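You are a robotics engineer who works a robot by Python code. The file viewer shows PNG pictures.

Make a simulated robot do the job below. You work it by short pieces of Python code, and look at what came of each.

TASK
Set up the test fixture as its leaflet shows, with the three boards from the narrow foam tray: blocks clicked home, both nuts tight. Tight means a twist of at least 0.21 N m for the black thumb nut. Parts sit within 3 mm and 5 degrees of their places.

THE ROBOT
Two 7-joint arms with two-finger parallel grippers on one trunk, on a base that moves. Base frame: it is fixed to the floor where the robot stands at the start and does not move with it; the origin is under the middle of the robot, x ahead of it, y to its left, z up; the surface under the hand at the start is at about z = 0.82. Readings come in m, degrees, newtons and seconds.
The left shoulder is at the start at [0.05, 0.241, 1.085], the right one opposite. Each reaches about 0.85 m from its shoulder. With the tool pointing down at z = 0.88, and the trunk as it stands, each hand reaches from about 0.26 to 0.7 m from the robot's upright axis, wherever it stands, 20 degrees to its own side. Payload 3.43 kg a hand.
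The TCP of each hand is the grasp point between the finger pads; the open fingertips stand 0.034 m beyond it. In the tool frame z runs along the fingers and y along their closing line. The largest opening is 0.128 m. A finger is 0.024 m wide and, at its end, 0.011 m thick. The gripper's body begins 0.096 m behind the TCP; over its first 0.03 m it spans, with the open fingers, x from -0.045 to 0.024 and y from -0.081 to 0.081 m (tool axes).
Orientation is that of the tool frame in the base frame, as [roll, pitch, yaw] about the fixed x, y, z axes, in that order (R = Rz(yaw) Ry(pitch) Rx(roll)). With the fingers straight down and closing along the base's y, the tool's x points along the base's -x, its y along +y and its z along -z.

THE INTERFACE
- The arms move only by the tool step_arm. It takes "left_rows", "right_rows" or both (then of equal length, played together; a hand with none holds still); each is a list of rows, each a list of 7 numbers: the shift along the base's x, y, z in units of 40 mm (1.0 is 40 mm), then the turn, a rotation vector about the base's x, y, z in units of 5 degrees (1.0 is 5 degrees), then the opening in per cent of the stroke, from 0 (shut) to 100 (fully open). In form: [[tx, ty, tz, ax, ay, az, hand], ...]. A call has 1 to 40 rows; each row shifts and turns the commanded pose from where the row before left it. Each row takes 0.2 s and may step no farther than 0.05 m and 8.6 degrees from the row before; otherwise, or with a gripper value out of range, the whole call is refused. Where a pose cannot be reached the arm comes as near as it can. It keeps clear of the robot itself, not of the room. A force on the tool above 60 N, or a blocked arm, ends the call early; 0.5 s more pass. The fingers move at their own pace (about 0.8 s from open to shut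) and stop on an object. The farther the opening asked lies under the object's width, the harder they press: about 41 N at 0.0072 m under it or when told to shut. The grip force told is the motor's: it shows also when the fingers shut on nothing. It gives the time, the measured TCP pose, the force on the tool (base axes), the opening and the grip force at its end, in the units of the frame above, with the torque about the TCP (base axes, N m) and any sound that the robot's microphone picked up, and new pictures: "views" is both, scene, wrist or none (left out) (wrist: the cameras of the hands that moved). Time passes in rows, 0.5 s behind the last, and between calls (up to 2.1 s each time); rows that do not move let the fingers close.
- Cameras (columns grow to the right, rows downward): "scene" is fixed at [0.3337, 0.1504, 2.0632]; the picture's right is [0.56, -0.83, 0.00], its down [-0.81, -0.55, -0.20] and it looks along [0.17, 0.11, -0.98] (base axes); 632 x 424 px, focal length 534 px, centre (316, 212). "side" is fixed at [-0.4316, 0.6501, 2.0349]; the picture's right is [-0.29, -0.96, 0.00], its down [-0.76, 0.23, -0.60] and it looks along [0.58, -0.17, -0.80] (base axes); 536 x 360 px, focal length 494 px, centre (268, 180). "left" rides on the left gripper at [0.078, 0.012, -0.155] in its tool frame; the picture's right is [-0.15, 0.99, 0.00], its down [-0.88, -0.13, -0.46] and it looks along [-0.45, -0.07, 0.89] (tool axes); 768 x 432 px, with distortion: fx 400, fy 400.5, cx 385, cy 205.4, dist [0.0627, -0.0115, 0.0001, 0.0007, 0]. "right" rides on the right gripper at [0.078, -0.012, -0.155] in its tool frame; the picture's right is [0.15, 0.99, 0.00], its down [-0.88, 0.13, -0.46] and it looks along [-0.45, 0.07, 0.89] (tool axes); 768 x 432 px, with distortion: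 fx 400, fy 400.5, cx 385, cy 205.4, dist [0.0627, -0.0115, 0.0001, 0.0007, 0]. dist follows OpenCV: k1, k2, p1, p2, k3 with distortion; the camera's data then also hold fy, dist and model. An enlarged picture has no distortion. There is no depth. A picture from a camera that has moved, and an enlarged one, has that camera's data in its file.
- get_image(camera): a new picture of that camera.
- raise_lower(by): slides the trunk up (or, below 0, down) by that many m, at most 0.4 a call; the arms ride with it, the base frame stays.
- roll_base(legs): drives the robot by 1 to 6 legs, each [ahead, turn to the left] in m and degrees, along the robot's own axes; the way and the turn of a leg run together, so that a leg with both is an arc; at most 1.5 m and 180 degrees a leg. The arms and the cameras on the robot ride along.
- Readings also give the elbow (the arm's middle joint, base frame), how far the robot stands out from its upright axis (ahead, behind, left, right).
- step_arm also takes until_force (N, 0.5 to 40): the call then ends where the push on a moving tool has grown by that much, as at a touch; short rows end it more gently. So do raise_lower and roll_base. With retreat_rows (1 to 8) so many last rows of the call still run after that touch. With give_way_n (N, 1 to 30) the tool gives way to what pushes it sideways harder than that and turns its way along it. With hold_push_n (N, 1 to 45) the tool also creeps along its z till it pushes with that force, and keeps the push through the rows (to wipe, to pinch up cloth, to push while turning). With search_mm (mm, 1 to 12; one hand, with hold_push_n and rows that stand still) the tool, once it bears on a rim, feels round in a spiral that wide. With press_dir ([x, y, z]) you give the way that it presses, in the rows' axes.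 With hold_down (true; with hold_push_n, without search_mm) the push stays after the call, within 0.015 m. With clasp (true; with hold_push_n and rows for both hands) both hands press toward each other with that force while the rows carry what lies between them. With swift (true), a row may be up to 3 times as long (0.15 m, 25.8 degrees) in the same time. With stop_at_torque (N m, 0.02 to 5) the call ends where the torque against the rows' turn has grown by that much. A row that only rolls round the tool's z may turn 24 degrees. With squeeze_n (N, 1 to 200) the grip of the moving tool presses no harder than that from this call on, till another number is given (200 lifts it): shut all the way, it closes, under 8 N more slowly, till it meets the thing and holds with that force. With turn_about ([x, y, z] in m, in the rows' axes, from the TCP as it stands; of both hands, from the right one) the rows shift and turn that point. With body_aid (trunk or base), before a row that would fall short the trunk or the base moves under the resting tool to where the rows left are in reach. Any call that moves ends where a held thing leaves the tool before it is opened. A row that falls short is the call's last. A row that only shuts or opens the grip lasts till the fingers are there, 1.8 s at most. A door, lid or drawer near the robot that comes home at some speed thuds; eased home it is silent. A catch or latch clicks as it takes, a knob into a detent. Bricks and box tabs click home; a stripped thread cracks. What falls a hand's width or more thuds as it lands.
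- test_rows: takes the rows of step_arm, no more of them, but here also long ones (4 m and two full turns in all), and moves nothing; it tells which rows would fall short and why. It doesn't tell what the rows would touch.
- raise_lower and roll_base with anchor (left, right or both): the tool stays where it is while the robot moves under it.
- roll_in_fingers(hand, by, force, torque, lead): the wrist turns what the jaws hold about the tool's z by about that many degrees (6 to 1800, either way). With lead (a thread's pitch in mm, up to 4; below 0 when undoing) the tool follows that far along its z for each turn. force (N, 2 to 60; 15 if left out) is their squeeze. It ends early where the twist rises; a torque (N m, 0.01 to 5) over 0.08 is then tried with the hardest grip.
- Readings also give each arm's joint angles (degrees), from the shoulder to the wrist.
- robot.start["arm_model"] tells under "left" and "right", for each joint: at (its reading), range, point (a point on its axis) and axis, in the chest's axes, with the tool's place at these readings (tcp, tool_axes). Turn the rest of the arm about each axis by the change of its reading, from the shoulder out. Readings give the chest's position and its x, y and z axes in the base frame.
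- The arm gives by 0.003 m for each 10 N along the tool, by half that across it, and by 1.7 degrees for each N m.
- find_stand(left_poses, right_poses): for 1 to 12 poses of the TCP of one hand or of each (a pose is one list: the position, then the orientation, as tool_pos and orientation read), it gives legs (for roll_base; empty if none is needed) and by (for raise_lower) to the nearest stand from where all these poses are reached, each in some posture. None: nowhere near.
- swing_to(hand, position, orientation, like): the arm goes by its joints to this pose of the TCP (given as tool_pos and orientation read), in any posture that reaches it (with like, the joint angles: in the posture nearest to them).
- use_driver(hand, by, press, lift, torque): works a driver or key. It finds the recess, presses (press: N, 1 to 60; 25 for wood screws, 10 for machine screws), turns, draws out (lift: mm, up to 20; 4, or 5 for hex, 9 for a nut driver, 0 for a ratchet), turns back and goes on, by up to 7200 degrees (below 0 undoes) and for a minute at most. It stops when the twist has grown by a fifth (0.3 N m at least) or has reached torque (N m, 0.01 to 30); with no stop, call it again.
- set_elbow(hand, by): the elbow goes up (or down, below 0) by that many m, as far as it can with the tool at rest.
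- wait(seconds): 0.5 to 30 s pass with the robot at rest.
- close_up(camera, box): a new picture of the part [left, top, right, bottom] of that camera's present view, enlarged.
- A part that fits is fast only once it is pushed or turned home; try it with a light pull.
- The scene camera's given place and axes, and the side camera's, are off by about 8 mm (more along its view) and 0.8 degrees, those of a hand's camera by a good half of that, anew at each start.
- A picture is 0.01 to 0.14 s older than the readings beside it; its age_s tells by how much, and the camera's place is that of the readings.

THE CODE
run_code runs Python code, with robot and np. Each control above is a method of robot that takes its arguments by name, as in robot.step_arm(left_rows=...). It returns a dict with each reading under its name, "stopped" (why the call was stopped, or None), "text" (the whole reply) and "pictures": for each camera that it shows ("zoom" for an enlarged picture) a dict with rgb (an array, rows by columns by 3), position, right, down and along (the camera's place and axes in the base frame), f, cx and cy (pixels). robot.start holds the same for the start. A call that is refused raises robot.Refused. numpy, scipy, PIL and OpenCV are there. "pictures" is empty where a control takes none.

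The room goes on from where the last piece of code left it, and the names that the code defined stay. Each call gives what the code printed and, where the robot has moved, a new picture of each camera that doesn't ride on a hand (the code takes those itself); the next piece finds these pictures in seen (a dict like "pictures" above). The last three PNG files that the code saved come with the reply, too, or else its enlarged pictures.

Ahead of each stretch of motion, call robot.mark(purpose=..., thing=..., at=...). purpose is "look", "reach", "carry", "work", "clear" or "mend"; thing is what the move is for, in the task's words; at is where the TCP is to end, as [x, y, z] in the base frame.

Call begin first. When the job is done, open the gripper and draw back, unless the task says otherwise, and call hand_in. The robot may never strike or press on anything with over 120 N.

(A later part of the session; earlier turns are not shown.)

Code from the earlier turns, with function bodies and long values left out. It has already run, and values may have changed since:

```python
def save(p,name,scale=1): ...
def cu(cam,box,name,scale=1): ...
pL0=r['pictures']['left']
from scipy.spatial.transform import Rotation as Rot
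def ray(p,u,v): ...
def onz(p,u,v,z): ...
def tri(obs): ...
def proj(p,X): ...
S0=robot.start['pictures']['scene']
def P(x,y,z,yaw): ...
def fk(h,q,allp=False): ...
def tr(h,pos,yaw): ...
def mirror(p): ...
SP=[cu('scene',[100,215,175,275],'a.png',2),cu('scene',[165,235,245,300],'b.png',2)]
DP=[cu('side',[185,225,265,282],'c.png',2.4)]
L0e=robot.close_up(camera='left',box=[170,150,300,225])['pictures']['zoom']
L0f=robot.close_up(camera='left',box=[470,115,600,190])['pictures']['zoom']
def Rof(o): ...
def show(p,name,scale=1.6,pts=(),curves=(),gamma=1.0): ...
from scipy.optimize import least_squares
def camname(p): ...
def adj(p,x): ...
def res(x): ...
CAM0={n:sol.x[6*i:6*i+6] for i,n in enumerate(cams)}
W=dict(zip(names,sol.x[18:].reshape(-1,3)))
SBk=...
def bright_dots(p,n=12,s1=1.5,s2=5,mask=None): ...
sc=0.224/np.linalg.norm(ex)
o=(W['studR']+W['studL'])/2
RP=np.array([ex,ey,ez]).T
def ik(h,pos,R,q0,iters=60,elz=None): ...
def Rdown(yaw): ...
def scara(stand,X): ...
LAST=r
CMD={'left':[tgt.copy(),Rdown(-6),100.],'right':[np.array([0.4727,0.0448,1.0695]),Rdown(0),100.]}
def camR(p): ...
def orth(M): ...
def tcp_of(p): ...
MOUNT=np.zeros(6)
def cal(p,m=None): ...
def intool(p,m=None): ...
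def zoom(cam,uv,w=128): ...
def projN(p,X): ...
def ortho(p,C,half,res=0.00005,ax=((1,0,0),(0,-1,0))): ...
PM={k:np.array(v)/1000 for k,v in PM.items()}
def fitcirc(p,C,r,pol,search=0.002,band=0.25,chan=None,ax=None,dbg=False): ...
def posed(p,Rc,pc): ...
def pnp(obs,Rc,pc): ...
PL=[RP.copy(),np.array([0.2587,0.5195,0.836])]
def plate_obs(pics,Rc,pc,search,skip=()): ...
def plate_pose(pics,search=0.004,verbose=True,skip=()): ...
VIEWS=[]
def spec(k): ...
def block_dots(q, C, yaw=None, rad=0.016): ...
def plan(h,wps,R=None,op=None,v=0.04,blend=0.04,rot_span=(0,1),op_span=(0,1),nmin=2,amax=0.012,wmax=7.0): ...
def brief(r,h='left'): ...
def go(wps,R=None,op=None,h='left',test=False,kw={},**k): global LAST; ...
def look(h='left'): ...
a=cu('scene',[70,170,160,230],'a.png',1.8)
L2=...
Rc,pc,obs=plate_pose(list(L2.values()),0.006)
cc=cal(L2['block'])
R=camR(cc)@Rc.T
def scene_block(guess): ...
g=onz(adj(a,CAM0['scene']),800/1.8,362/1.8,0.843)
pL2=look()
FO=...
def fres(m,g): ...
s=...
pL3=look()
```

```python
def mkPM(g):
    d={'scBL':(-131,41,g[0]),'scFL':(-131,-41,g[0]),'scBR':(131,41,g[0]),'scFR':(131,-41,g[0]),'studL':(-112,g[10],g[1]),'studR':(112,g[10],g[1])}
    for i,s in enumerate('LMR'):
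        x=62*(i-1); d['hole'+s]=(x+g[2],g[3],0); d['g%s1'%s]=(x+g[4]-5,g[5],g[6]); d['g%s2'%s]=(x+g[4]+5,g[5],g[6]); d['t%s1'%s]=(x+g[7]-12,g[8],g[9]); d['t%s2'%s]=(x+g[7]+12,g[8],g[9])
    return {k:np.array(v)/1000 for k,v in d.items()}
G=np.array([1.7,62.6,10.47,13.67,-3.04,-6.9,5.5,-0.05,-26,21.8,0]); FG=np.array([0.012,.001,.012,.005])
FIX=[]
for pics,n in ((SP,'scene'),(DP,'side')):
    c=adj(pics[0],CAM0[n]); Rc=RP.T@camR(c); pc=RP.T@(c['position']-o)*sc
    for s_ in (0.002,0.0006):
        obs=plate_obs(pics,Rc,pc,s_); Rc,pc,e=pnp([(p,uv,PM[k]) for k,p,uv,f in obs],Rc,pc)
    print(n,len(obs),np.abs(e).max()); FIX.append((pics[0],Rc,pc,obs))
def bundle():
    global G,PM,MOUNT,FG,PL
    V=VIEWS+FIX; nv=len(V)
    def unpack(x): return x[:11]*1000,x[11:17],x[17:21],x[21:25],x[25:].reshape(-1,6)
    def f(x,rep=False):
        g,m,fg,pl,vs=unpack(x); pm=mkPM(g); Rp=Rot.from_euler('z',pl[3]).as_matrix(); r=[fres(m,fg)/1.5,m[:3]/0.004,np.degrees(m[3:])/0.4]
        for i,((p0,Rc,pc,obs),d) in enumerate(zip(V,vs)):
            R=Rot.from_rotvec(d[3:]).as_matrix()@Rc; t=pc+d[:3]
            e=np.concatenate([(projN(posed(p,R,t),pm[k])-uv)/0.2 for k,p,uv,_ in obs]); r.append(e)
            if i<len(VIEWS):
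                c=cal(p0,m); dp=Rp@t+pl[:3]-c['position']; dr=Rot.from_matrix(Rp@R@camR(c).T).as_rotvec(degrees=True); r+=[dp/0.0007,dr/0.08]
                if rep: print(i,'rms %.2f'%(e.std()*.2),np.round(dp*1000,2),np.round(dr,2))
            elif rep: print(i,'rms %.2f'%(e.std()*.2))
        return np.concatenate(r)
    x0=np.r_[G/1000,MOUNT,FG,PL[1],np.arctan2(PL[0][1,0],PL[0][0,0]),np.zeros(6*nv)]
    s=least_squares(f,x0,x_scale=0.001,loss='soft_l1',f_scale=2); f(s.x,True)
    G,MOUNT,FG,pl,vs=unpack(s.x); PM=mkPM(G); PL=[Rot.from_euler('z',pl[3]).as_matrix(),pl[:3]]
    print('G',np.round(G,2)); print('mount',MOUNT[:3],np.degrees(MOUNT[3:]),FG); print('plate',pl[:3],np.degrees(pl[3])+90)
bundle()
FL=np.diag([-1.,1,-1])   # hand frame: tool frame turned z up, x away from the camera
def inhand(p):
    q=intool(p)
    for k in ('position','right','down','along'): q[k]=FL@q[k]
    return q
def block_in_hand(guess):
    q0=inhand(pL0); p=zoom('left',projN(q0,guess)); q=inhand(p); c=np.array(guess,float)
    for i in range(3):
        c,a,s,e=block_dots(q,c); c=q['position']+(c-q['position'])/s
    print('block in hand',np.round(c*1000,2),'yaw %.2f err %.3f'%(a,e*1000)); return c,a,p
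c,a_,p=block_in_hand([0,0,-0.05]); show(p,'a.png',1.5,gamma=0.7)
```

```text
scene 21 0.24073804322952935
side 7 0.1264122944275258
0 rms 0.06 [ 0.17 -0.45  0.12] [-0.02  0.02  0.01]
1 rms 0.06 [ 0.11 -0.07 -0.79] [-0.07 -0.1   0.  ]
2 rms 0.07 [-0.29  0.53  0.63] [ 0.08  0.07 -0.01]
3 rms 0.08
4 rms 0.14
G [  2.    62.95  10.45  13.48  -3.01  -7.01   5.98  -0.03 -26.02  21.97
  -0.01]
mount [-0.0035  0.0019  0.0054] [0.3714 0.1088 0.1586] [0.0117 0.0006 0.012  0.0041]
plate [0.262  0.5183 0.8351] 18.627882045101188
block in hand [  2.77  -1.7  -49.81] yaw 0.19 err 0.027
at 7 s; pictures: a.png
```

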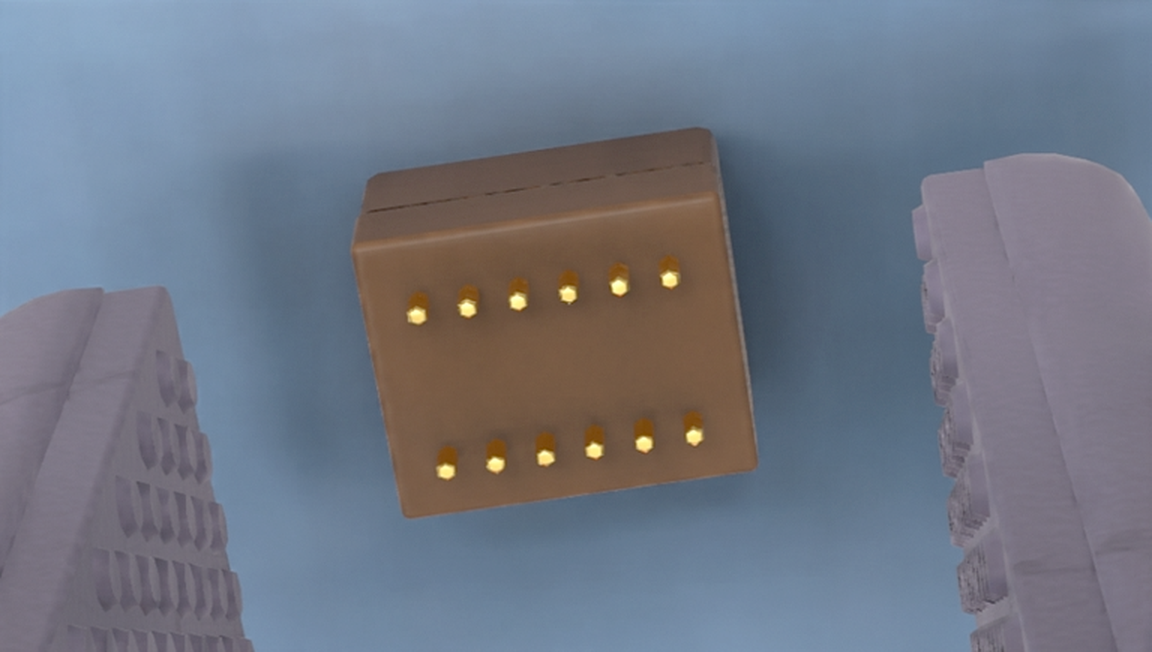

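```python
q=inhand(p); Rz=lambda a:Rot.from_euler('z',a,degrees=True).as_matrix()
ob=[((352,245),(-1,-1,0)),((720,192),(-1,1,0)),((759,468),(1,1,0)),((403,519),(1,-1,0)),((369,176),(-1,-1,1)),((713,127),(-1,1,1))]
s=least_squares(lambda x:np.concatenate([projN(q,c+Rz(a_)@np.array([sx*x[0],sy*x[1],-x[2+k]]))-np.array(uv)/1.5 for uv,(sx,sy,k) in ob]),[.009,.011,.003,.015],x_scale=.001); print(s.x*1000,np.abs(s.fun).max())
BH=s.x[3]
assert 0.013<BH<0.018
d=np.array([c[0],c[1],c[2]-BH+0.003+0.034]); t3,R3=tcp_of(pL3)
tg=CMD['left'][0]+R3@FL@d; print(tg)
r=go([tg],v=0.012,amax=0.006)
pL4=look(); c,a_,p=block_in_hand([0,0,-0.021]); show(p,'a.png',1.5,gamma=0.7)
```

```text
[ 8.8561 10.9219  2.9962 15.7926] 2.423552549993701
[0.3272 0.6765 0.8564]
t 8.5 stopped None pos [0.3284, 0.6774, 0.8552] [179.8, 0.0, -160.3] F [0.4, -0.3, 0.6] T [-0.02, 0.06, -0.01] w 0.0396 gf 0.0 q [78.2, 92.9, -77.5, 72.2, 90.2, -90.8, -1.0] chest [0.0002, -0.0002, 1.0843]
{"left joints allow a turn about the tool's z of": [170.0, -170.0]}
tcp [0.3288 0.6776 0.8567] [ 179.8015    0.071  -160.3146] err mm [1.61 1.12 0.26] [ 0.21  0.   -0.11]
block in hand [ -0.18  -0.03 -21.61] yaw 0.41 err 0.040
at 8 s; pictures: scene, side, a.png
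```

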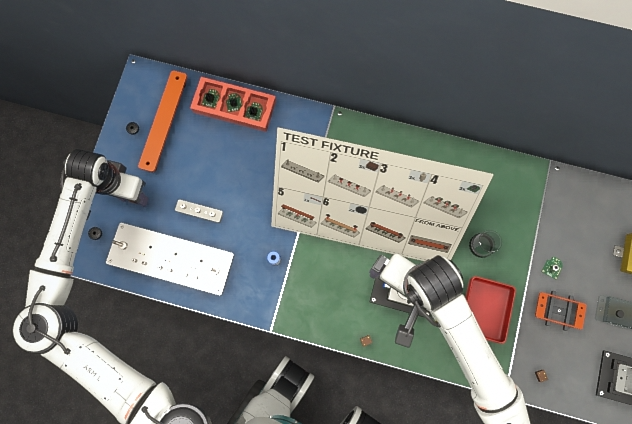

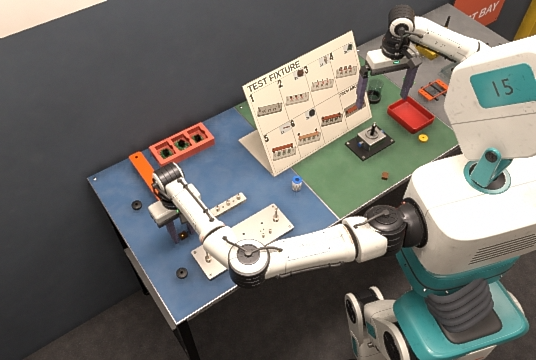

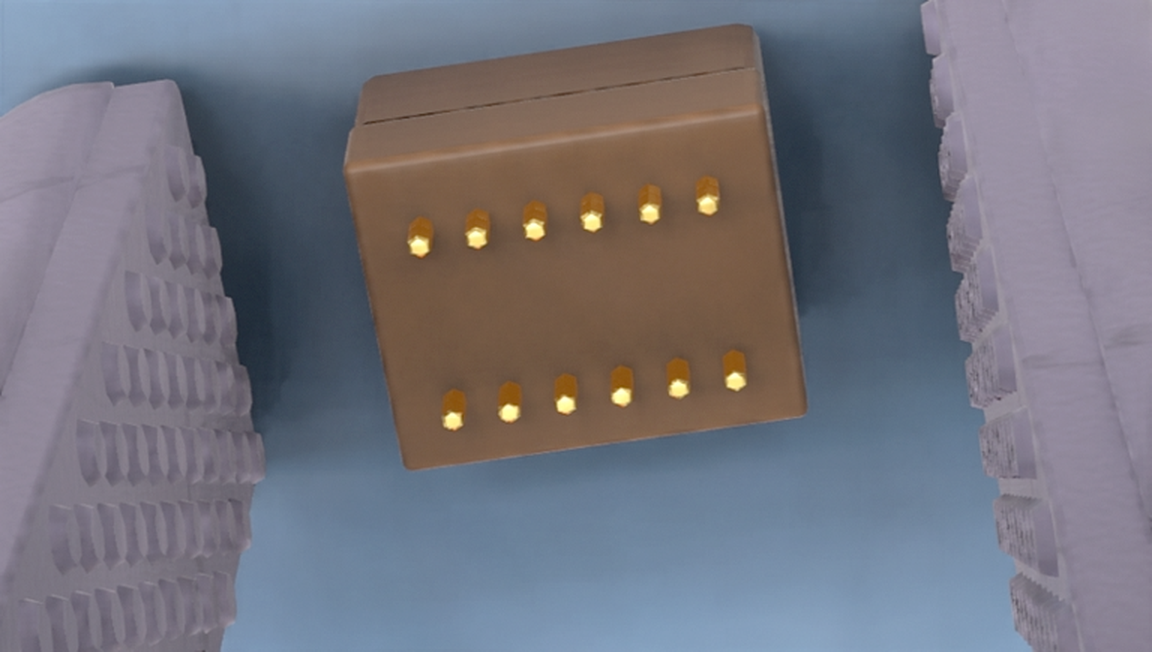

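```python
def grip(op,h='left',**kw):
    global LAST
    r=robot.step_arm(**{h+'_rows':[[0,0,0,0,0,0,op]]},**kw); CMD[h][2]=op; LAST=r; brief(r,h); return r
def pl(x,y,z): return PL[1]+PL[0]@np.array([x,y,z])/1000
def pyaw(): return np.degrees(np.arctan2(PL[0][1,0],PL[0][0,0]))+90
r=grip(0)
c,a_,p=block_in_hand([0,0,-0.0215])
assert 0.017<r['left_width']<0.023
OFF=np.array([0.0012,0.0007,0.0002])
robot.mark(purpose='carry',thing='first block',at=list(map(float,pl(-65,-7,37.4))))
here=CMD['left'][0]
r=go([here+[0,0,0.05],pl(-67,40,72),pl(-65,-7,72)-OFF,pl(-65,-7,50)-OFF],R=Rdown(pyaw()),rot_span=(0.2,0.8),v=0.03,blend=0.025)
def hand_on_plate(keep=True,search=0.004,verbose=False):
    p=look(); c_=cal(p); uvs=[]
    for k,X in PM.items():
        Xw=PL[1]+PL[0]@X
        if (Xw-c_['position'])@c_['along']<0.05 or k in HID: continue
        q_=dict(c_); q_['dist']=None; u0=projN(q_,Xw); uv=projN(c_,Xw)
        if 8<uv[0]<760 and 6<uv[1]<372-0.1*uv[0] and 0<u0[0]<768: uvs.append(uv)
    pics=[]
    while uvs:
        u=uvs[0]; near=[x for x in uvs if abs(x[0]-u[0])<60 and abs(x[1]-u[1])<30]; m=(np.min(near,0)+np.max(near,0))/2
        pics.append(zoom('left',m,144)); uvs=[x for x in uvs[1:] if not(abs(x[0]-m[0])<58 and abs(x[1]-m[1])<29)]
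    Rc,pc,obs=plate_pose(pics,search,verbose=verbose,skip=HID)
    e=np.array([projN(posed(p_,Rc,pc),PM[k])-uv for k,p_,uv,_ in obs])
    if keep and len(obs)>=5 and np.abs(e).max()<1: VIEWS.append((pics[0],Rc,pc,obs))
    q=inhand(p); Rh=Rc@camR(q).T; ph=pc-Rh@q['position']
    print(len(obs),[o[0] for o in obs],'max px %.2f'%np.abs(e).max(),'hand on plate',np.round(ph*1000,2),np.round(Rot.from_matrix(Rh@Rz(-90)).as_rotvec(degrees=True),2))
    return Rh,ph,p
HID=set()
Rh,ph,pL=hand_on_plate(); save(pL,'a.png',1.5)
c,a_,p=block_in_hand(c); show(p,'b.png',1.5,gamma=0.7)
print('block bottom on plate',(ph+Rh@(c-[0,0,BH]))*1000)
```

```text
t 9.2 stopped None pos [0.3285, 0.6774, 0.855] [179.8, 0.0, -160.3] F [-0.1, -0.2, -0.7] T [0.01, 0.01, 0.02] w 0.0213 gf 41.2 q [78.1, 92.9, -77.6, 72.2, 90.2, -90.7, -1.0] chest [0.0002, -0.0002, 1.0843]
{'left_mean force': [0.1, -0.27, 0.03], 'right_mean force': [-0.15, 0.05, -0.04], "left joints allow a turn about the tool's z of": [170.0, -170.0]}
block in hand [ -0.34   0.03 -21.34] yaw 0.27 err 0.092
t 11.4 stopped None pos [0.2335, 0.5783, 0.885] [-179.9, 0.0, -161.1] F [0.0, 0.5, -0.1] T [-0.01, 0.03, 0.02] w 0.0213 gf 41.1 q [86.2, 114.9, -81.1, 109.4, 93.4, -94.6, 13.7] chest [0.0002, -0.0002, 1.0848]
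{"left joints allow a turn about the tool's z of": [180.0, -160.0]}
tcp [0.2346 0.578  0.8855] [-179.9077   -0.0403 -161.0574] err mm [1.26 1.07 0.53] [-0.1   0.01  0.31]
11 ['scBL', 'scFL', 'scBR', 'studL', 'tL1', 'holeM', 'gM1', 'gM2', 'tM1', 'tM2', 'holeR'] max px 0.30 hand on plate [-64.37  -7.7   49.52] [ 0.01 -0.02  0.24]
block in hand [ -0.31   0.03 -21.35] yaw 0.38 err 0.075
block bottom on plate [-64.3811  -8.0029  12.3757]
at 11 s; pictures: scene, side, a.png, b.png
```

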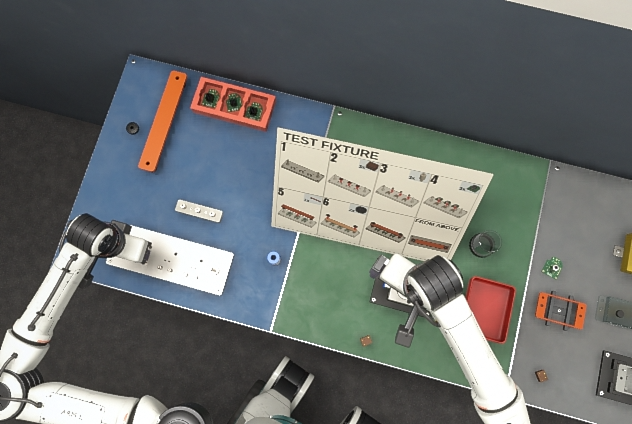

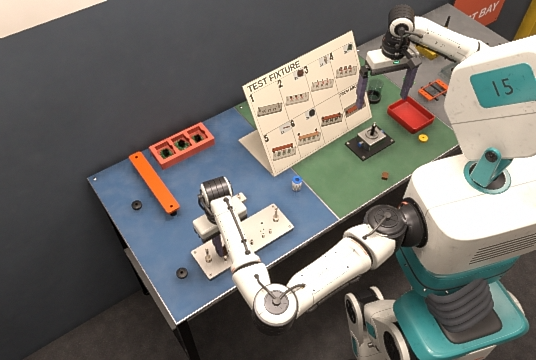

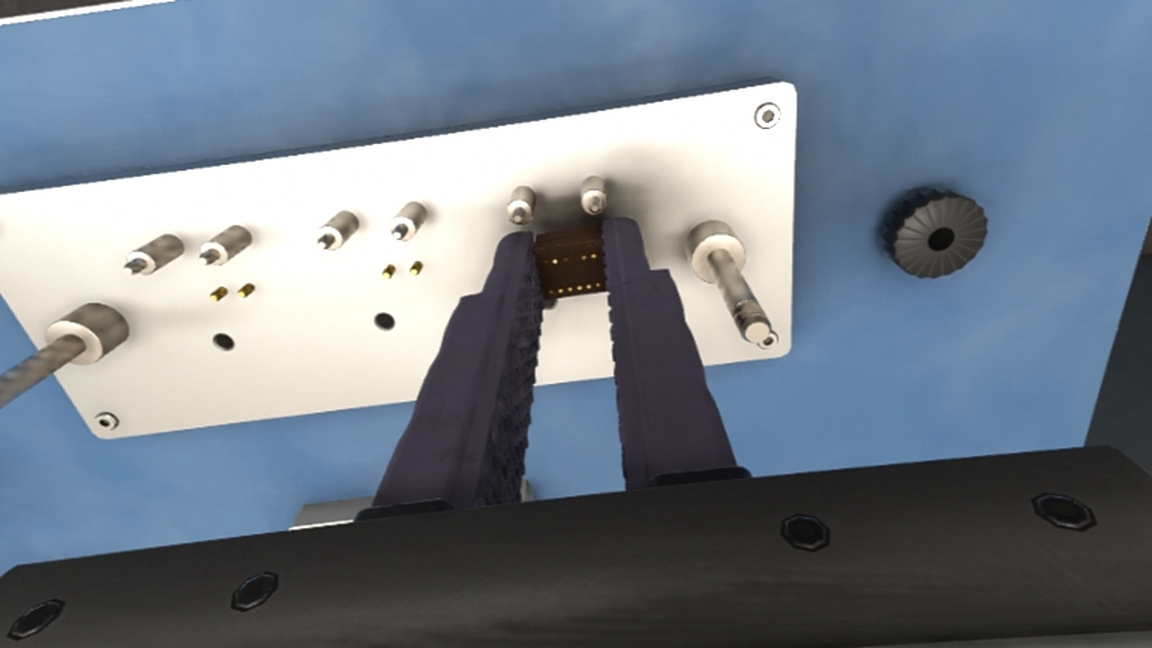

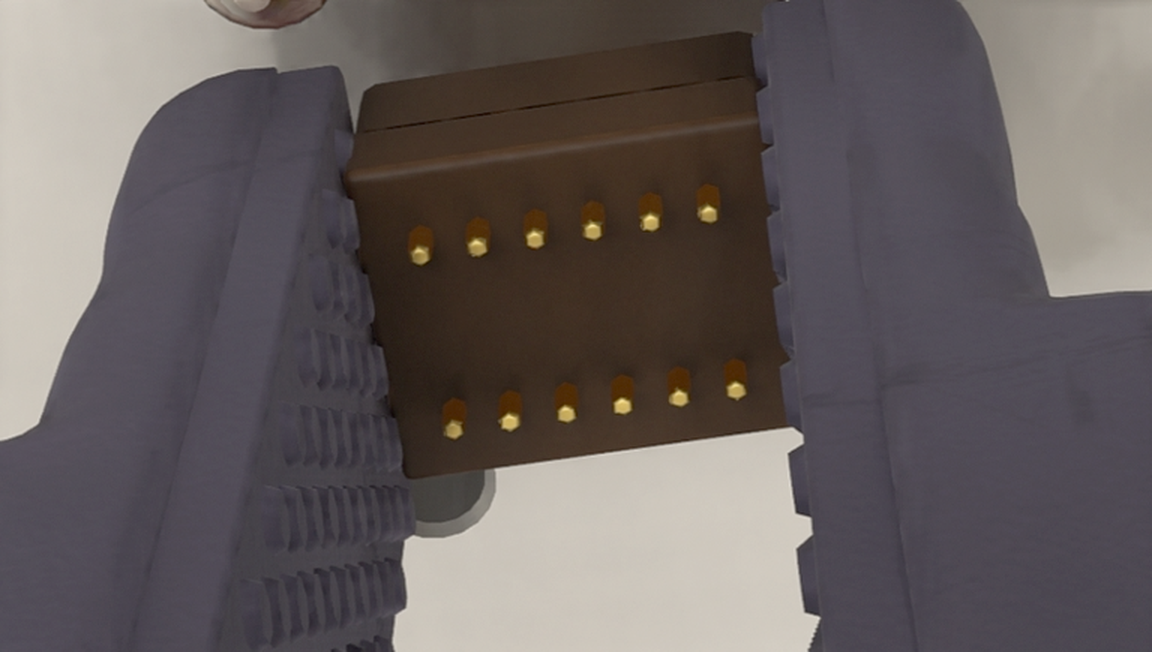

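```python
def relp(dx,dy,dz): return CMD['left'][0]+PL[0]@np.array([dx,dy,dz])/1000
def steps(lst,h='left',**kw):
    # lst: (dx,dy,dz in plate mm, yaw deg) per row
    global LAST
    op=CMD[h][2]; rows=[]; P_=CMD[h][0].copy(); R=CMD[h][1]
    for s in lst:
        d=PL[0]@np.array(s[:3],float)/1000; rv=np.array([0,0,s[3]],float) if np.isscalar(s[3]) else PL[0]@np.array(s[3],float)
        if len(s)>4: op=s[4]
        rows.append([*map(float,d/0.04),*map(float,rv/5),float(op)]); P_=P_+d; R=Rot.from_rotvec(rv,degrees=True).as_matrix()@R
    r=robot.step_arm(**{h+'_rows':rows},**kw); CMD[h]=[P_,R,op]; LAST=r; brief(r,h); return r
b=(ph+Rh@(c-[0,0,BH]))*1000; dx,dy=-65-b[0],-7-b[1]
robot.mark(purpose='work',thing='first block',at=list(map(float,pl(-65,-7,37.3))))
r=steps([(dx*.6,dy*.6,-2.4,-.3),(dx*.4,dy*.4,-2.2,-.2)]+[(0,0,-1.2,0)]*7,until_force=6)
Rh,ph,pL=hand_on_plate(keep=False)
c2,a_,p=block_in_hand(c); show(p,'b.png',1.5,gamma=0.7)
print('block bottom on plate',(ph+Rh@(c-[0,0,BH]))*1000)
```

```text
t 13.4 stopped None pos [0.235, 0.5778, 0.8735] [-179.9, 0.1, -161.6] F [-1.4, -0.4, 1.1] T [0.02, 0.02, -0.01] w 0.0213 gf 41.3 q [87.5, 114.8, -84.0, 109.5, 92.2, -93.1, 13.2] chest [-0.0002, -0.0004, 1.085]
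{"left joints allow a turn about the tool's z of": [180.0, -160.0]}
tcp [0.2357 0.5773 0.872 ] [ 179.9696    0.0245 -161.6987] err mm [ 1.62 -0.53  0.09] [ 0.04 -0.01  0.17]
11 ['scFL', 'scBR', 'studL', 'tL1', 'tL2', 'holeM', 'gM1', 'gM2', 'tM1', 'tM2', 'holeR'] max px 0.29 hand on plate [-64.68  -6.71  37.94] [ 0.05  0.11 -0.23]
block in hand [ -0.32   0.03 -21.34] yaw 0.36 err 0.078
block bottom on plate [-64.7799  -6.989    0.8013]
at 13 s; pictures: scene, side, b.png
```

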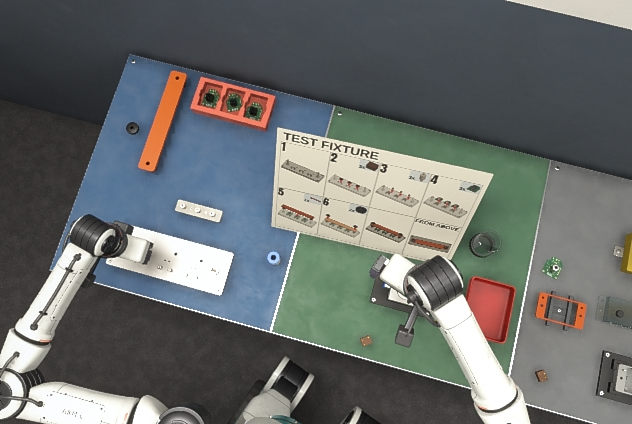

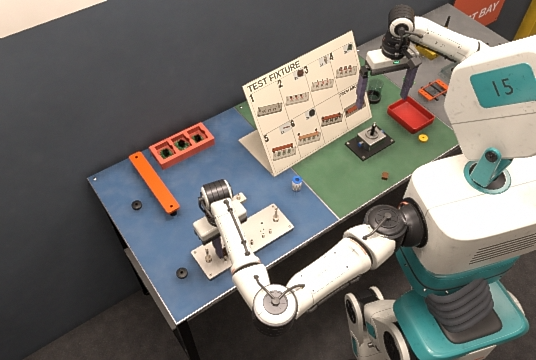

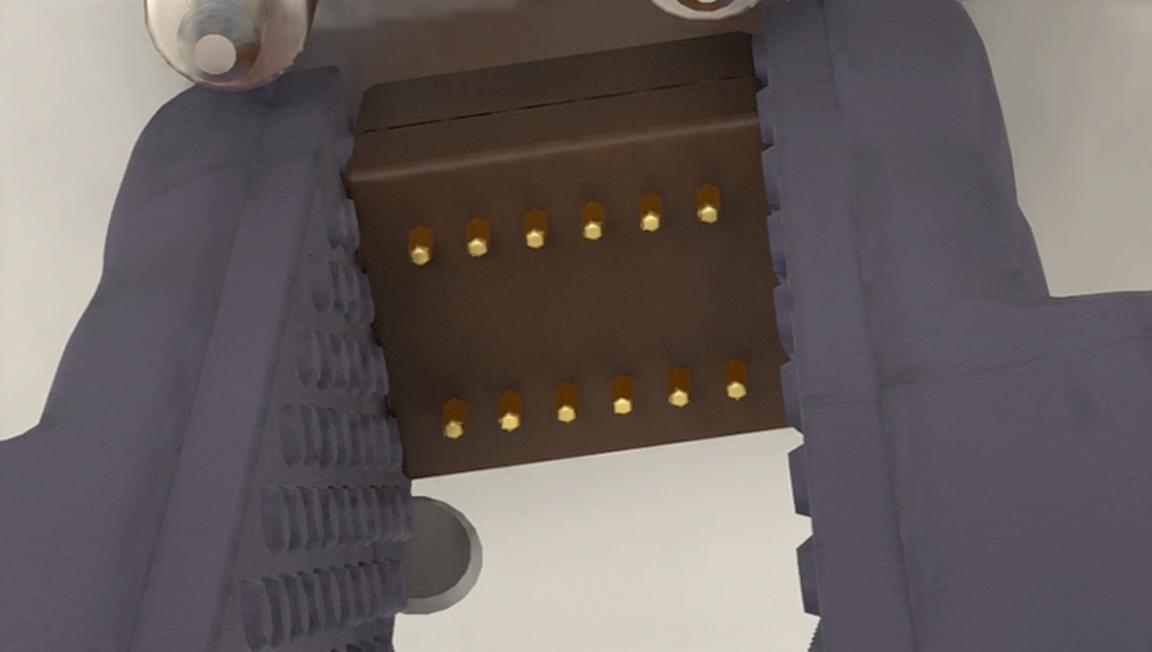

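```python
r=steps([(0,0,-1.0,0)]*6,until_force=20); print(r['text'])
Rh,ph,pL=hand_on_plate(keep=False)
c2,a_,p=block_in_hand(c); show(p,'b.png',1.5,gamma=0.7)
print('block bottom on plate',(ph+Rh@(c2-[0,0,BH]))*1000)
```

```text
t 14.9 stopped None pos [0.2344, 0.5777, 0.8714] [180.0, 0.2, -161.6] F [-1.3, 1.1, 13.9] T [0.04, 0.13, 0.05] w 0.0213 gf 40.0 q [87.2, 114.8, -84.3, 109.4, 92.1, -92.6, 13.1] chest [-0.0003, -0.0003, 1.0848]
{"left joints allow a turn about the tool's z of": [180.0, -160.0], 'heard': 'snap'}
t: 14.9
left_tool_pos: [0.2344, 0.5777, 0.8714]
left_orientation: [180.0, 0.2, -161.6]
left_force: [-1.3, 1.1, 13.9]
left_ft_torque: [0.04, 0.13, 0.05]
left_width: 0.0213
left_grasp_force: 40.0
left_joint angles: [87.2, 114.8, -84.3, 109.4, 92.1, -92.6, 13.1]
left_elbow: [-0.0624, 0.5306, 1.0915]
right_tool_pos: [0.4721, 0.0444, 1.0696]
right_orientation: [179.9, 0.0, 180.0]
right_force: [-0.3, -0.1, -1.2]
right_ft_torque: [0.0, 0.02, -0.01]
right_width: 0.1277
right_grasp_force: 0.2
right_joint angles: [109.7, -4.1, -75.6, 56.7, -79.8, 111.2, -114.8]
right_elbow: [0.3385, -0.1999, 1.1938]
left joints allow a turn about the tool's z of: [180.0, -160.0]
trunk travel left (down, up): [-0.256, 0.145]
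robot x, y, heading: [-0.0008, -0.0008, 0.1]
stands out: [0.517, 0.28, 0.647, 0.296]
chest position: [-0.0003, -0.0003, 1.0848]
chest axes: [[1.0, 0.0001, 0.0006], [-0.0001, 1.0, 0.0012], [-0.0006, -0.0012, 1.0]]
heard: snap
tcp [0.2359 0.5784 0.8723] [ 179.8673    0.1878 -161.5824] err mm [1.82 0.52 6.39] [ 0.18 -0.14  0.29]
11 ['scFL', 'scBR', 'studL', 'tL1', 'tL2', 'holeM', 'gM1', 'gM2', 'tM1', 'tM2', 'holeR'] max px 0.31 hand on plate [-64.92  -6.78  36.95] [ 0.13  0.22 -0.25]
block in hand [ -0.32   0.03 -21.34] yaw 0.36 err 0.079
block bottom on plate [-65.0941  -7.0091  -0.1898]
at 15 s; pictures: scene, side, b.png
```

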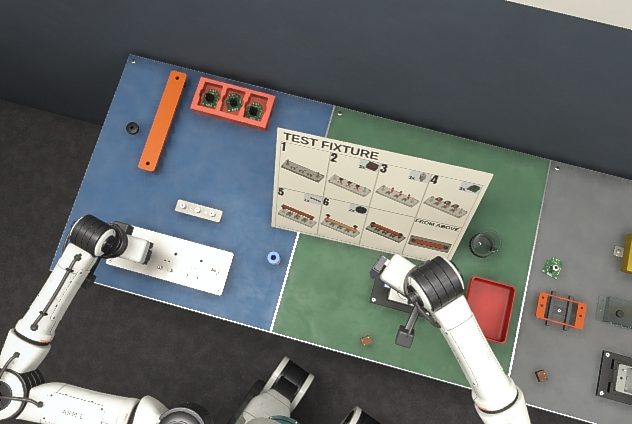

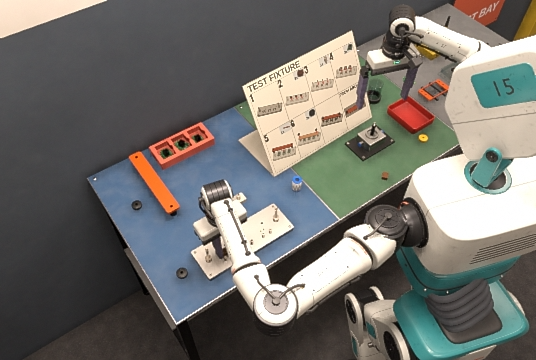

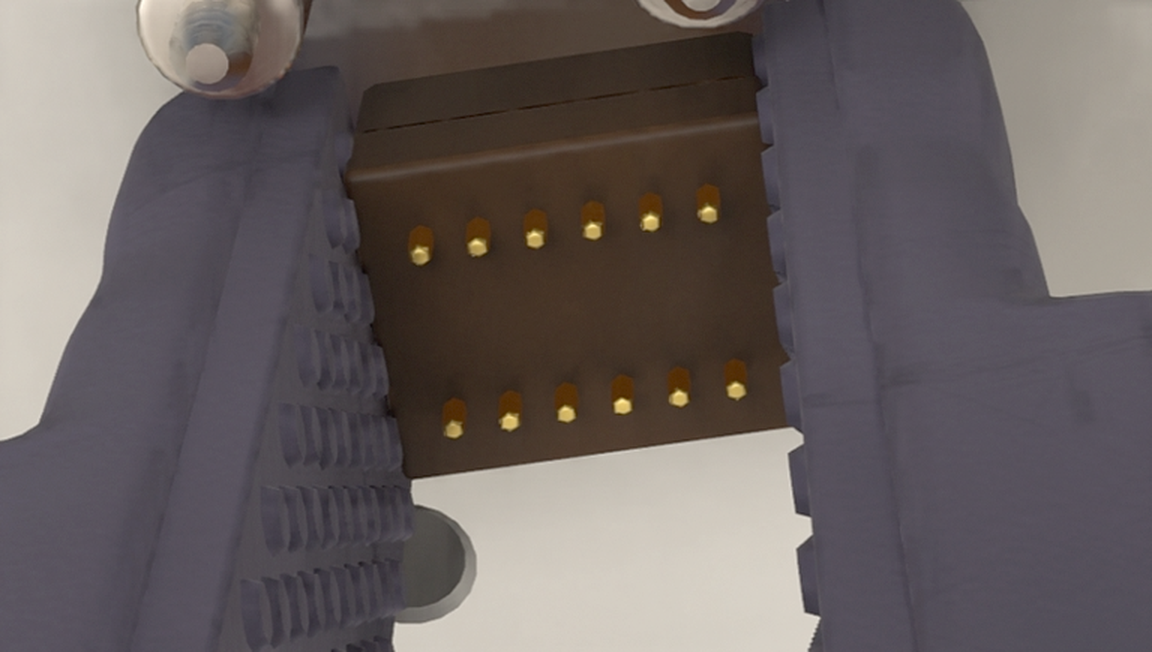

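```python
r=steps([(0,0,2.5,0),(0,0,2.5,0),(0,0,1.8,0),(0,0,0.8,0),(0,0,0,0),(0,0,0,0)])
Rh,ph,pL=hand_on_plate(keep=False)
c2,a_,p=block_in_hand(c); show(p,'b.png',1.0,gamma=0.7)
print('block bottom on plate',(ph+Rh@(c2-[0,0,BH]))*1000)
```

```text
t 16.2 stopped None pos [0.2345, 0.5778, 0.8714] [-179.9, 0.1, -161.6] F [0.9, -0.8, -6.0] T [0.07, -0.01, 0.0] w 0.0213 gf 40.6 q [87.1, 114.9, -83.9, 109.5, 92.2, -92.8, 13.2] chest [0.0005, 0.0007, 1.0861]
{'left_mean force': [0.53, -0.96, -5.34], 'right_mean force': [-0.16, -0.28, -0.08], "left joints allow a turn about the tool's z of": [180.0, -160.0]}
tcp [0.2355 0.5776 0.8726] [ 179.9322    0.0414 -161.5968] err mm [ 1.41 -0.29 -0.89] [ 0.08 -0.02  0.28]
11 ['scFL', 'scBR', 'studL', 'tL1', 'tL2', 'holeM', 'gM1', 'gM2', 'tM1', 'tM2', 'holeR'] max px 0.35 hand on plate [-64.98  -6.71  36.96] [ 0.03  0.13 -0.27]
block in hand [ -0.3    0.02 -21.38] yaw 0.32 err 0.078
block bottom on plate [-65.0892  -6.9928  -0.2134]
at 16 s; pictures: scene, side, b.png
```

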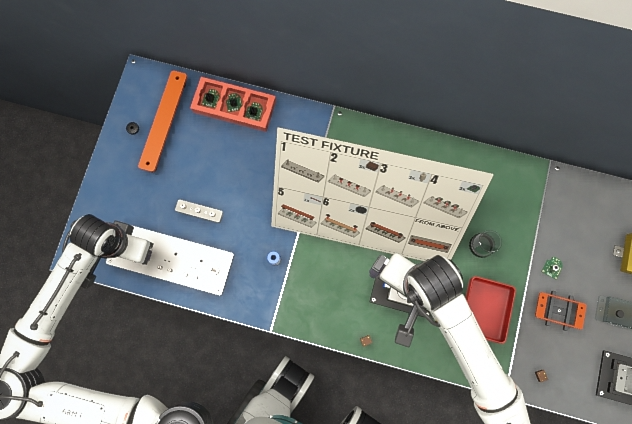

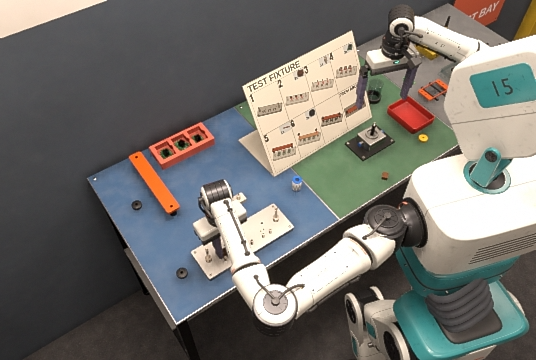

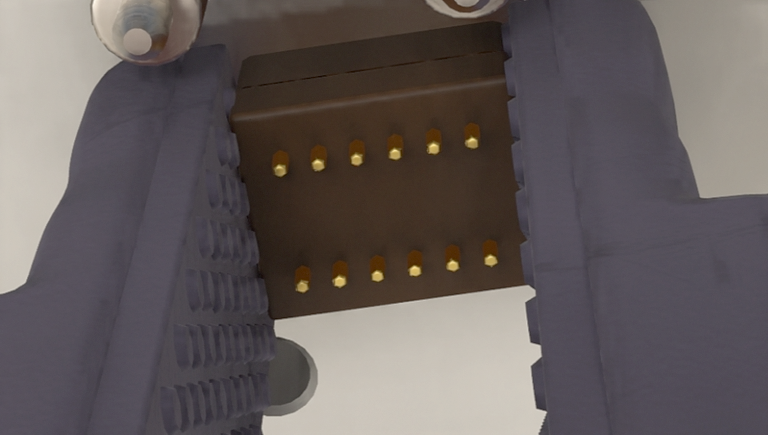

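```python
BH=0.0156; HID|={'gL1','gL2'}
B2=scene_block([0.357,0.0427,0.843]); print(B2)
def go2(left,right,test=False,pre=[]):
    global LAST
    rl,el=left; rr,er=right; rl=pre+rl; n=max(len(rl),len(rr))
    rl=rl+[[0,0,0,0,0,0,rl[-1][6]]]*(n-len(rl)); rr=rr+[[0,0,0,0,0,0,rr[-1][6]]]*(n-len(rr))
    t=robot.test_rows(left_rows=rl,right_rows=rr)['text']
    if test or 'fall short: row' in t: print(n,t); return None
    r=robot.step_arm(left_rows=rl,right_rows=rr); CMD['left']=el; CMD['right']=er; LAST=r; brief(r); brief(r,'right'); return r
robot.mark(purpose='clear',thing='first block',at=list(map(float,CMD['left'][0])))
r=steps([(0,0,-1.2,0,24),(0,0,0,0,24)])
tg=np.array([B2[0][0]+0.002,B2[0][1]-0.002,0.885])
robot.mark(purpose='reach',thing='second block',at=[float(tg[0]),float(tg[1]),0.856])
here=CMD['left'][0]
Lp=plan('left',[[here[0],here[1],0.96],[0.34,0.28,0.96],[tg[0],tg[1],0.95],tg],R=Rdown(B2[1]),op=31,rot_span=(0.15,0.9),op_span=(0.3,0.6),blend=[0.04,0.12,0.05])
Rp=plan('right',[[0.42,-0.2,1.04],[0.30,-0.42,0.98]],blend=0.12,v=0.045)
print(len(Lp[0]),len(Rp[0]))
r=go2(Lp,Rp)
if r: 
    pL=look(); save(pL,'a.png',1.5)
```

```text
(array([0.3571, 0.0423, 0.8428]), np.float64(58.22848402537822), np.float64(0.9960494794866372), np.float64(3.9654627686155734e-05))
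t 17.2 stopped None pos [0.2335, 0.578, 0.8722] [180.0, 0.0, -161.9] F [0.9, 0.7, 0.2] T [0.01, 0.0, 0.01] w 0.0306 gf 0.1 q [87.0, 115.0, -83.9, 109.7, 92.2, -92.8, 12.9] chest [0.0003, 0.0004, 1.0862]
{"left joints allow a turn about the tool's z of": [180.0, -160.0]}
21 16
t 21.9 stopped None pos [0.359, 0.0419, 0.8844] [-179.9, 0.1, -121.6] F [-1.1, 0.2, 1.4] T [-0.01, 0.0, 0.0] w 0.0387 gf 0.0 q [94.2, 22.3, -87.4, 112.9, 95.0, -92.4, 149.2] chest [0.0003, 0.0004, 1.0859]
{"left joints allow a turn about the tool's z of": [320.0, -20.0], "right joints allow a turn about the tool's z of": [310.0, -20.0]}
t 21.9 stopped None pos [0.2994, -0.4188, 0.98] [-180.0, 0.0, 180.0] F [0.1, 0.3, 0.2] T [0.01, -0.01, 0.03] w 0.1277 gf 0.1 q [107.5, 91.5, -79.8, 121.4, -75.1, 113.6, -147.1] chest [0.0003, 0.0004, 1.0859]
{"left joints allow a turn about the tool's z of": [320.0, -20.0], "right joints allow a turn about the tool's z of": [310.0, -20.0]}
tcp [0.3608 0.0413 0.8843] [-179.9128    0.1386 -121.6687] err mm [ 1.73  1.   -0.69] [ 0.07 -0.15  0.1 ]
at 22 s; pictures: scene, side, a.png
```

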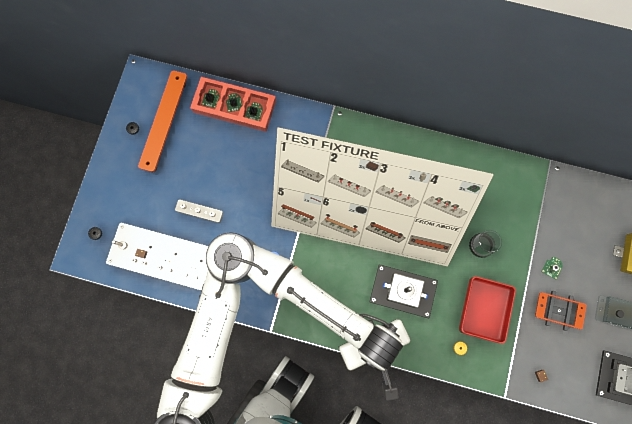

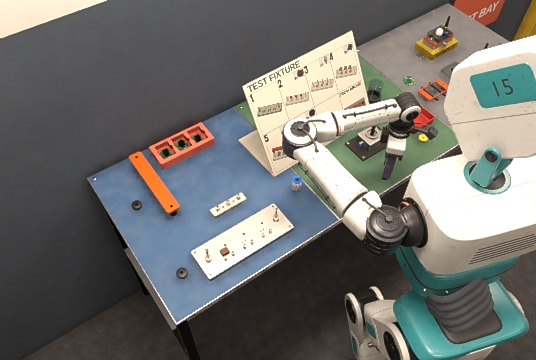

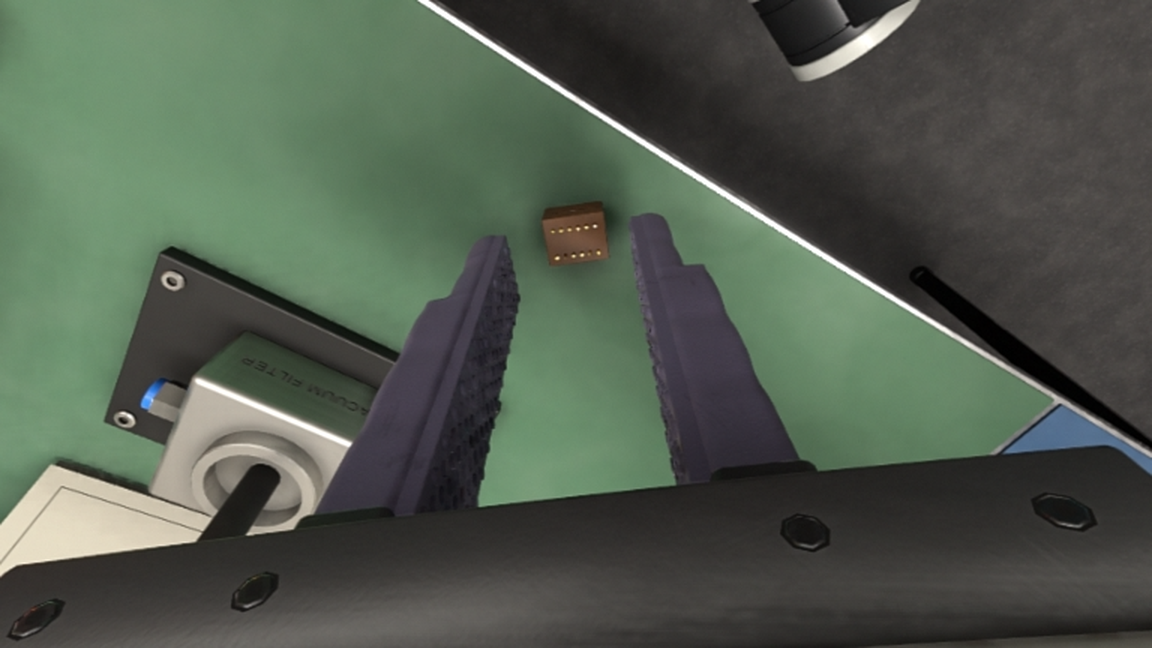

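```python
pL=look(); cc=cal(pL); foot=onz(cc,920/1.5,273/1.5,0.0); print('leg foot',foot,'u,v',foot[0]*.942+foot[1]*.335,-foot[0]*.335+foot[1]*.942)
for z in (0.2,0.3,0.4,0.5): print(z,onz(cc,1148/1.5,440/1.5,z))
p=robot.close_up(camera='left',box=[420,0,768,310])['pictures']['zoom']; show(p,'a.png',1.5,gamma=0.55)
p=robot.close_up(camera='side',box=[200,160,536,360])['pictures']['zoom']; show(p,'b.png',2.2,gamma=0.5); DB2=p
p=robot.close_up(camera='scene',box=[215,310,395,424])['pictures']['zoom']; show(p,'c.png',1.8,gamma=0.5); SB2=p
c,a_,p=block_in_hand([0,0,-0.05])
```

```text
tcp [0.3608 0.0413 0.8843] [-179.9128    0.1386 -121.6687] err mm [ 1.73  1.   -0.69] [ 0.07 -0.15  0.1 ]
leg foot [0.1307 0.7343 0.    ] u,v 0.36908908741820656 0.64796997816624
0.2 [0.0267 1.1026 0.2   ]
0.3 [0.0606 0.9685 0.3   ]
0.4 [0.0945 0.8345 0.4   ]
0.5 [0.1284 0.7004 0.5   ]
block in hand [  0.53   0.8  -50.58] yaw -0.28 err 0.026
at 22 s; pictures: a.png, b.png, c.png
```

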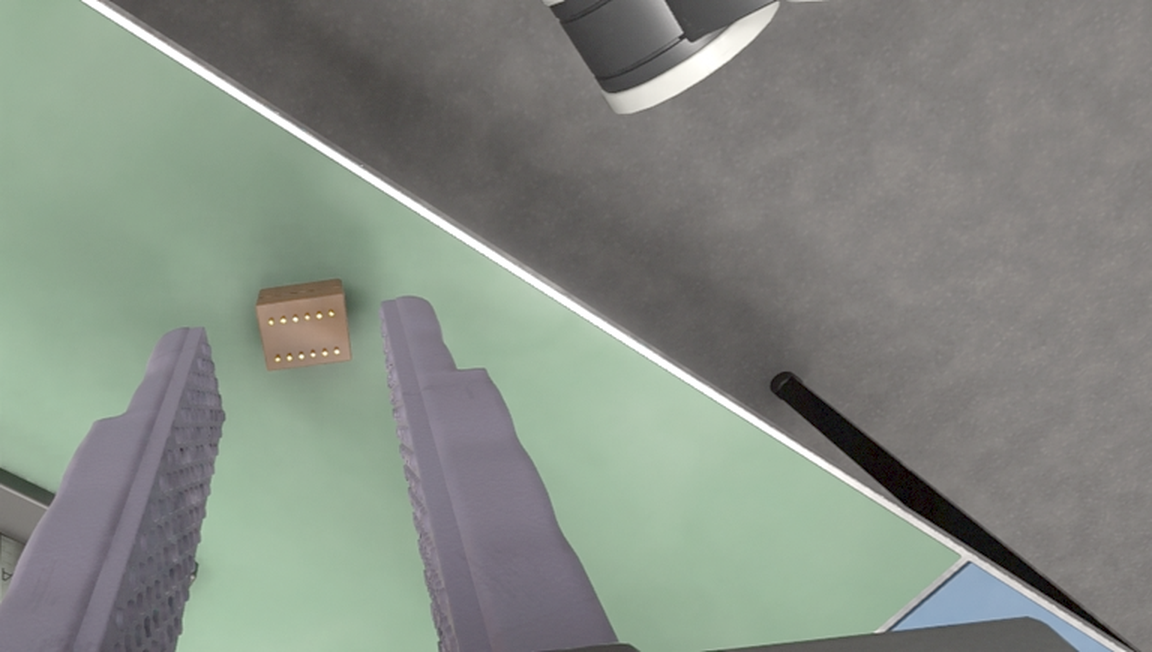

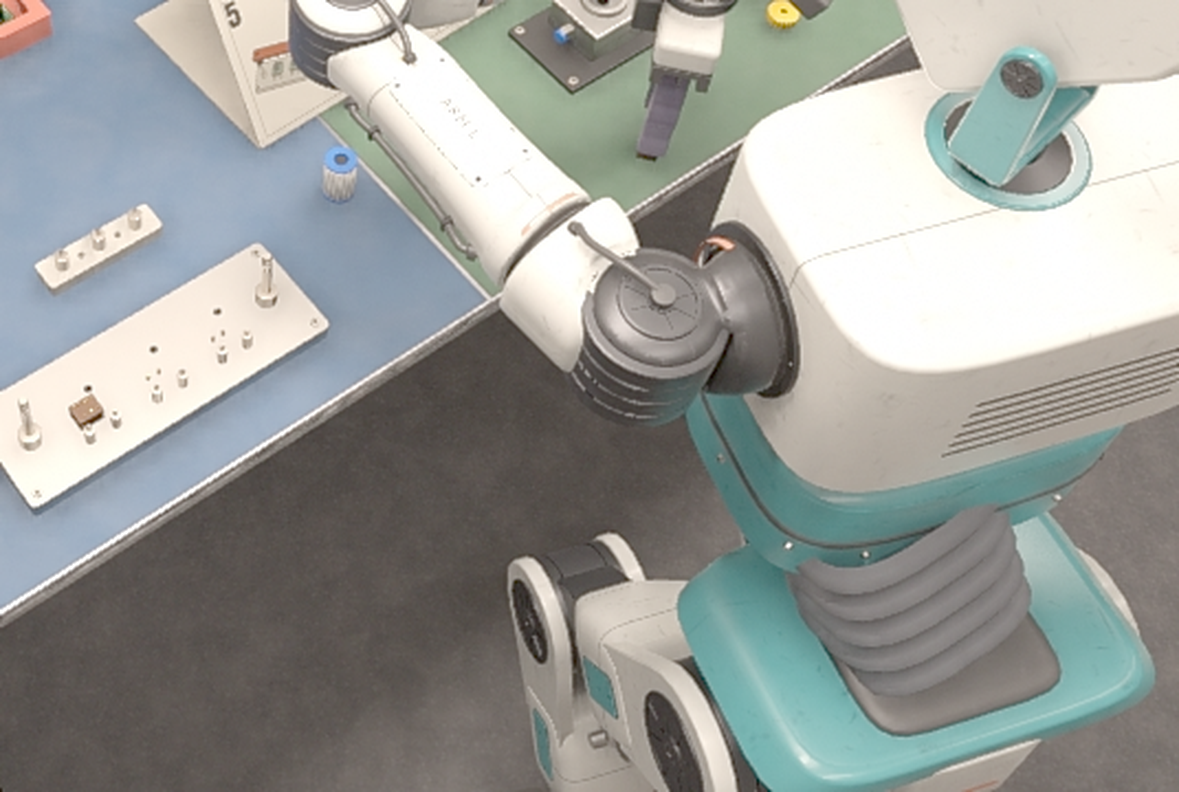

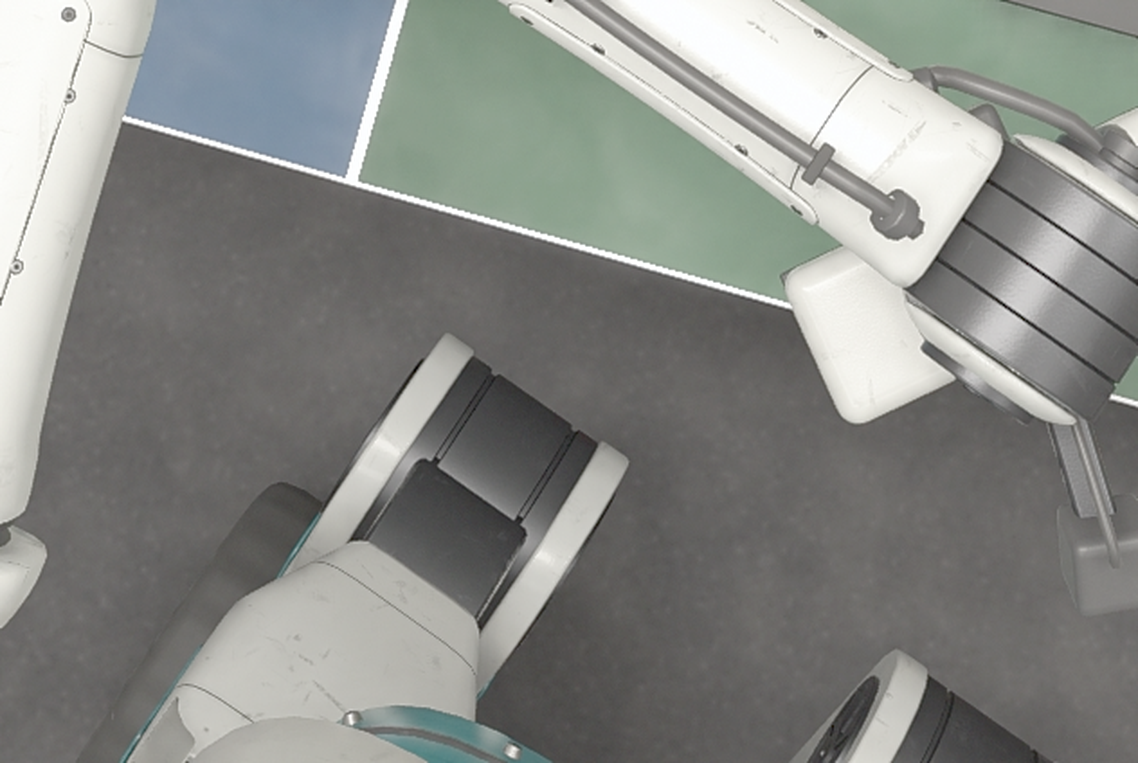

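```python
def pick_block(pL):
    c,a_,p=block_in_hand([0,0,-0.05]); assert abs(c[0])<0.008 and abs(c[1])<0.008 and -0.06<c[2]<-0.04
    d=np.array([c[0]+0.0005,c[1],c[2]-BH+0.003+0.034]); t3,R3=tcp_of(pL)
    tg=CMD['left'][0]+R3@FL@d
    r=go([tg],R=Rz(a_-0.3)@CMD['left'][1],v=0.012,amax=0.006)
    c,a_,p=block_in_hand([0,0,-0.021]); assert abs(c[0]+0.0005)<0.0013 and abs(c[1])<0.002
    r=grip(0); assert 0.019<r['left_width']<0.023
    return block_in_hand(c)
c,a_,p=pick_block(pL)
OFF=np.array([0.0009,0.0001,-0.0005])
robot.mark(purpose='carry',thing='second block',at=list(map(float,pl(59,-7,37))))
here=CMD['left'][0]
r=go([[here[0],here[1],0.945],[0.34,0.28,0.965],pl(59,-6.5,130)-OFF,pl(59,-6.5,50)-OFF],R=Rdown(pyaw()-0.4),rot_span=(0.1,0.85),blend=[0.05,0.12,0.03])
Rh,ph,pL=hand_on_plate(); save(pL,'a.png',1.5)
c,a_,p=block_in_hand(c)
print('block bottom on plate',(ph+Rh@(c-[0,0,BH]))*1000)
```

```text
block in hand [  0.52   0.8  -50.57] yaw -0.28 err 0.027
t 23.2 stopped None pos [0.3592, 0.0422, 0.8563] [-179.9, 0.1, -122.1] F [0.9, -0.2, 0.1] T [-0.01, -0.02, -0.01] w 0.0387 gf 0.0 q [91.2, 22.7, -89.9, 113.8, 91.1, -90.1, 148.9] chest [0.0003, 0.0004, 1.0859]
{"left joints allow a turn about the tool's z of": [320.0, -20.0]}
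block in hand [ -0.1   -1.31 -21.23] yaw 0.26 err 0.022
t 24.0 stopped None pos [0.3592, 0.0421, 0.8562] [-179.9, 0.1, -122.1] F [0.1, 1.0, -0.7] T [0.01, 0.02, 0.01] w 0.0217 gf 41.2 q [91.2, 22.7, -89.9, 113.8, 91.1, -90.1, 148.9] chest [0.0003, 0.0004, 1.0859]
{'left_mean force': [-0.2, -0.15, 0.07], 'right_mean force': [-0.12, -0.16, 0.12], "left joints allow a turn about the tool's z of": [320.0, -20.0]}
block in hand [  0.38  -0.09 -21.27] yaw -1.43 err 0.024
t 28.0 stopped None pos [0.2734, 0.4594, 0.8851] [179.9, 0.1, -162.1] F [0.0, 0.0, -0.2] T [0.01, -0.02, 0.01] w 0.0217 gf 40.7 q [90.4, 105.3, -82.6, 125.6, 94.4, -96.3, 38.6] chest [-0.0002, -0.0004, 1.0848]
{"left joints allow a turn about the tool's z of": [210.0, -130.0]}
tcp [0.2735 0.4587 0.885 ] [ 179.9772    0.1397 -162.0025] err mm [-0.24 -1.52 -0.65] [ 0.07 -0.13 -0.23]
11 ['scBR', 'scFR', 'studR', 'holeL', 'tL2', 'holeM', 'gM1', 'gM2', 'tM1', 'tM2', 'tR1'] max px 0.27 hand on plate [59.84 -7.69 50.42] [ 0.12  0.14 -0.62]
block in hand [  0.33  -0.06 -21.19] yaw -1.41 err 0.052
block bottom on plate [59.8094 -7.2768 13.6331]
at 28 s; pictures: scene, side, a.png
```

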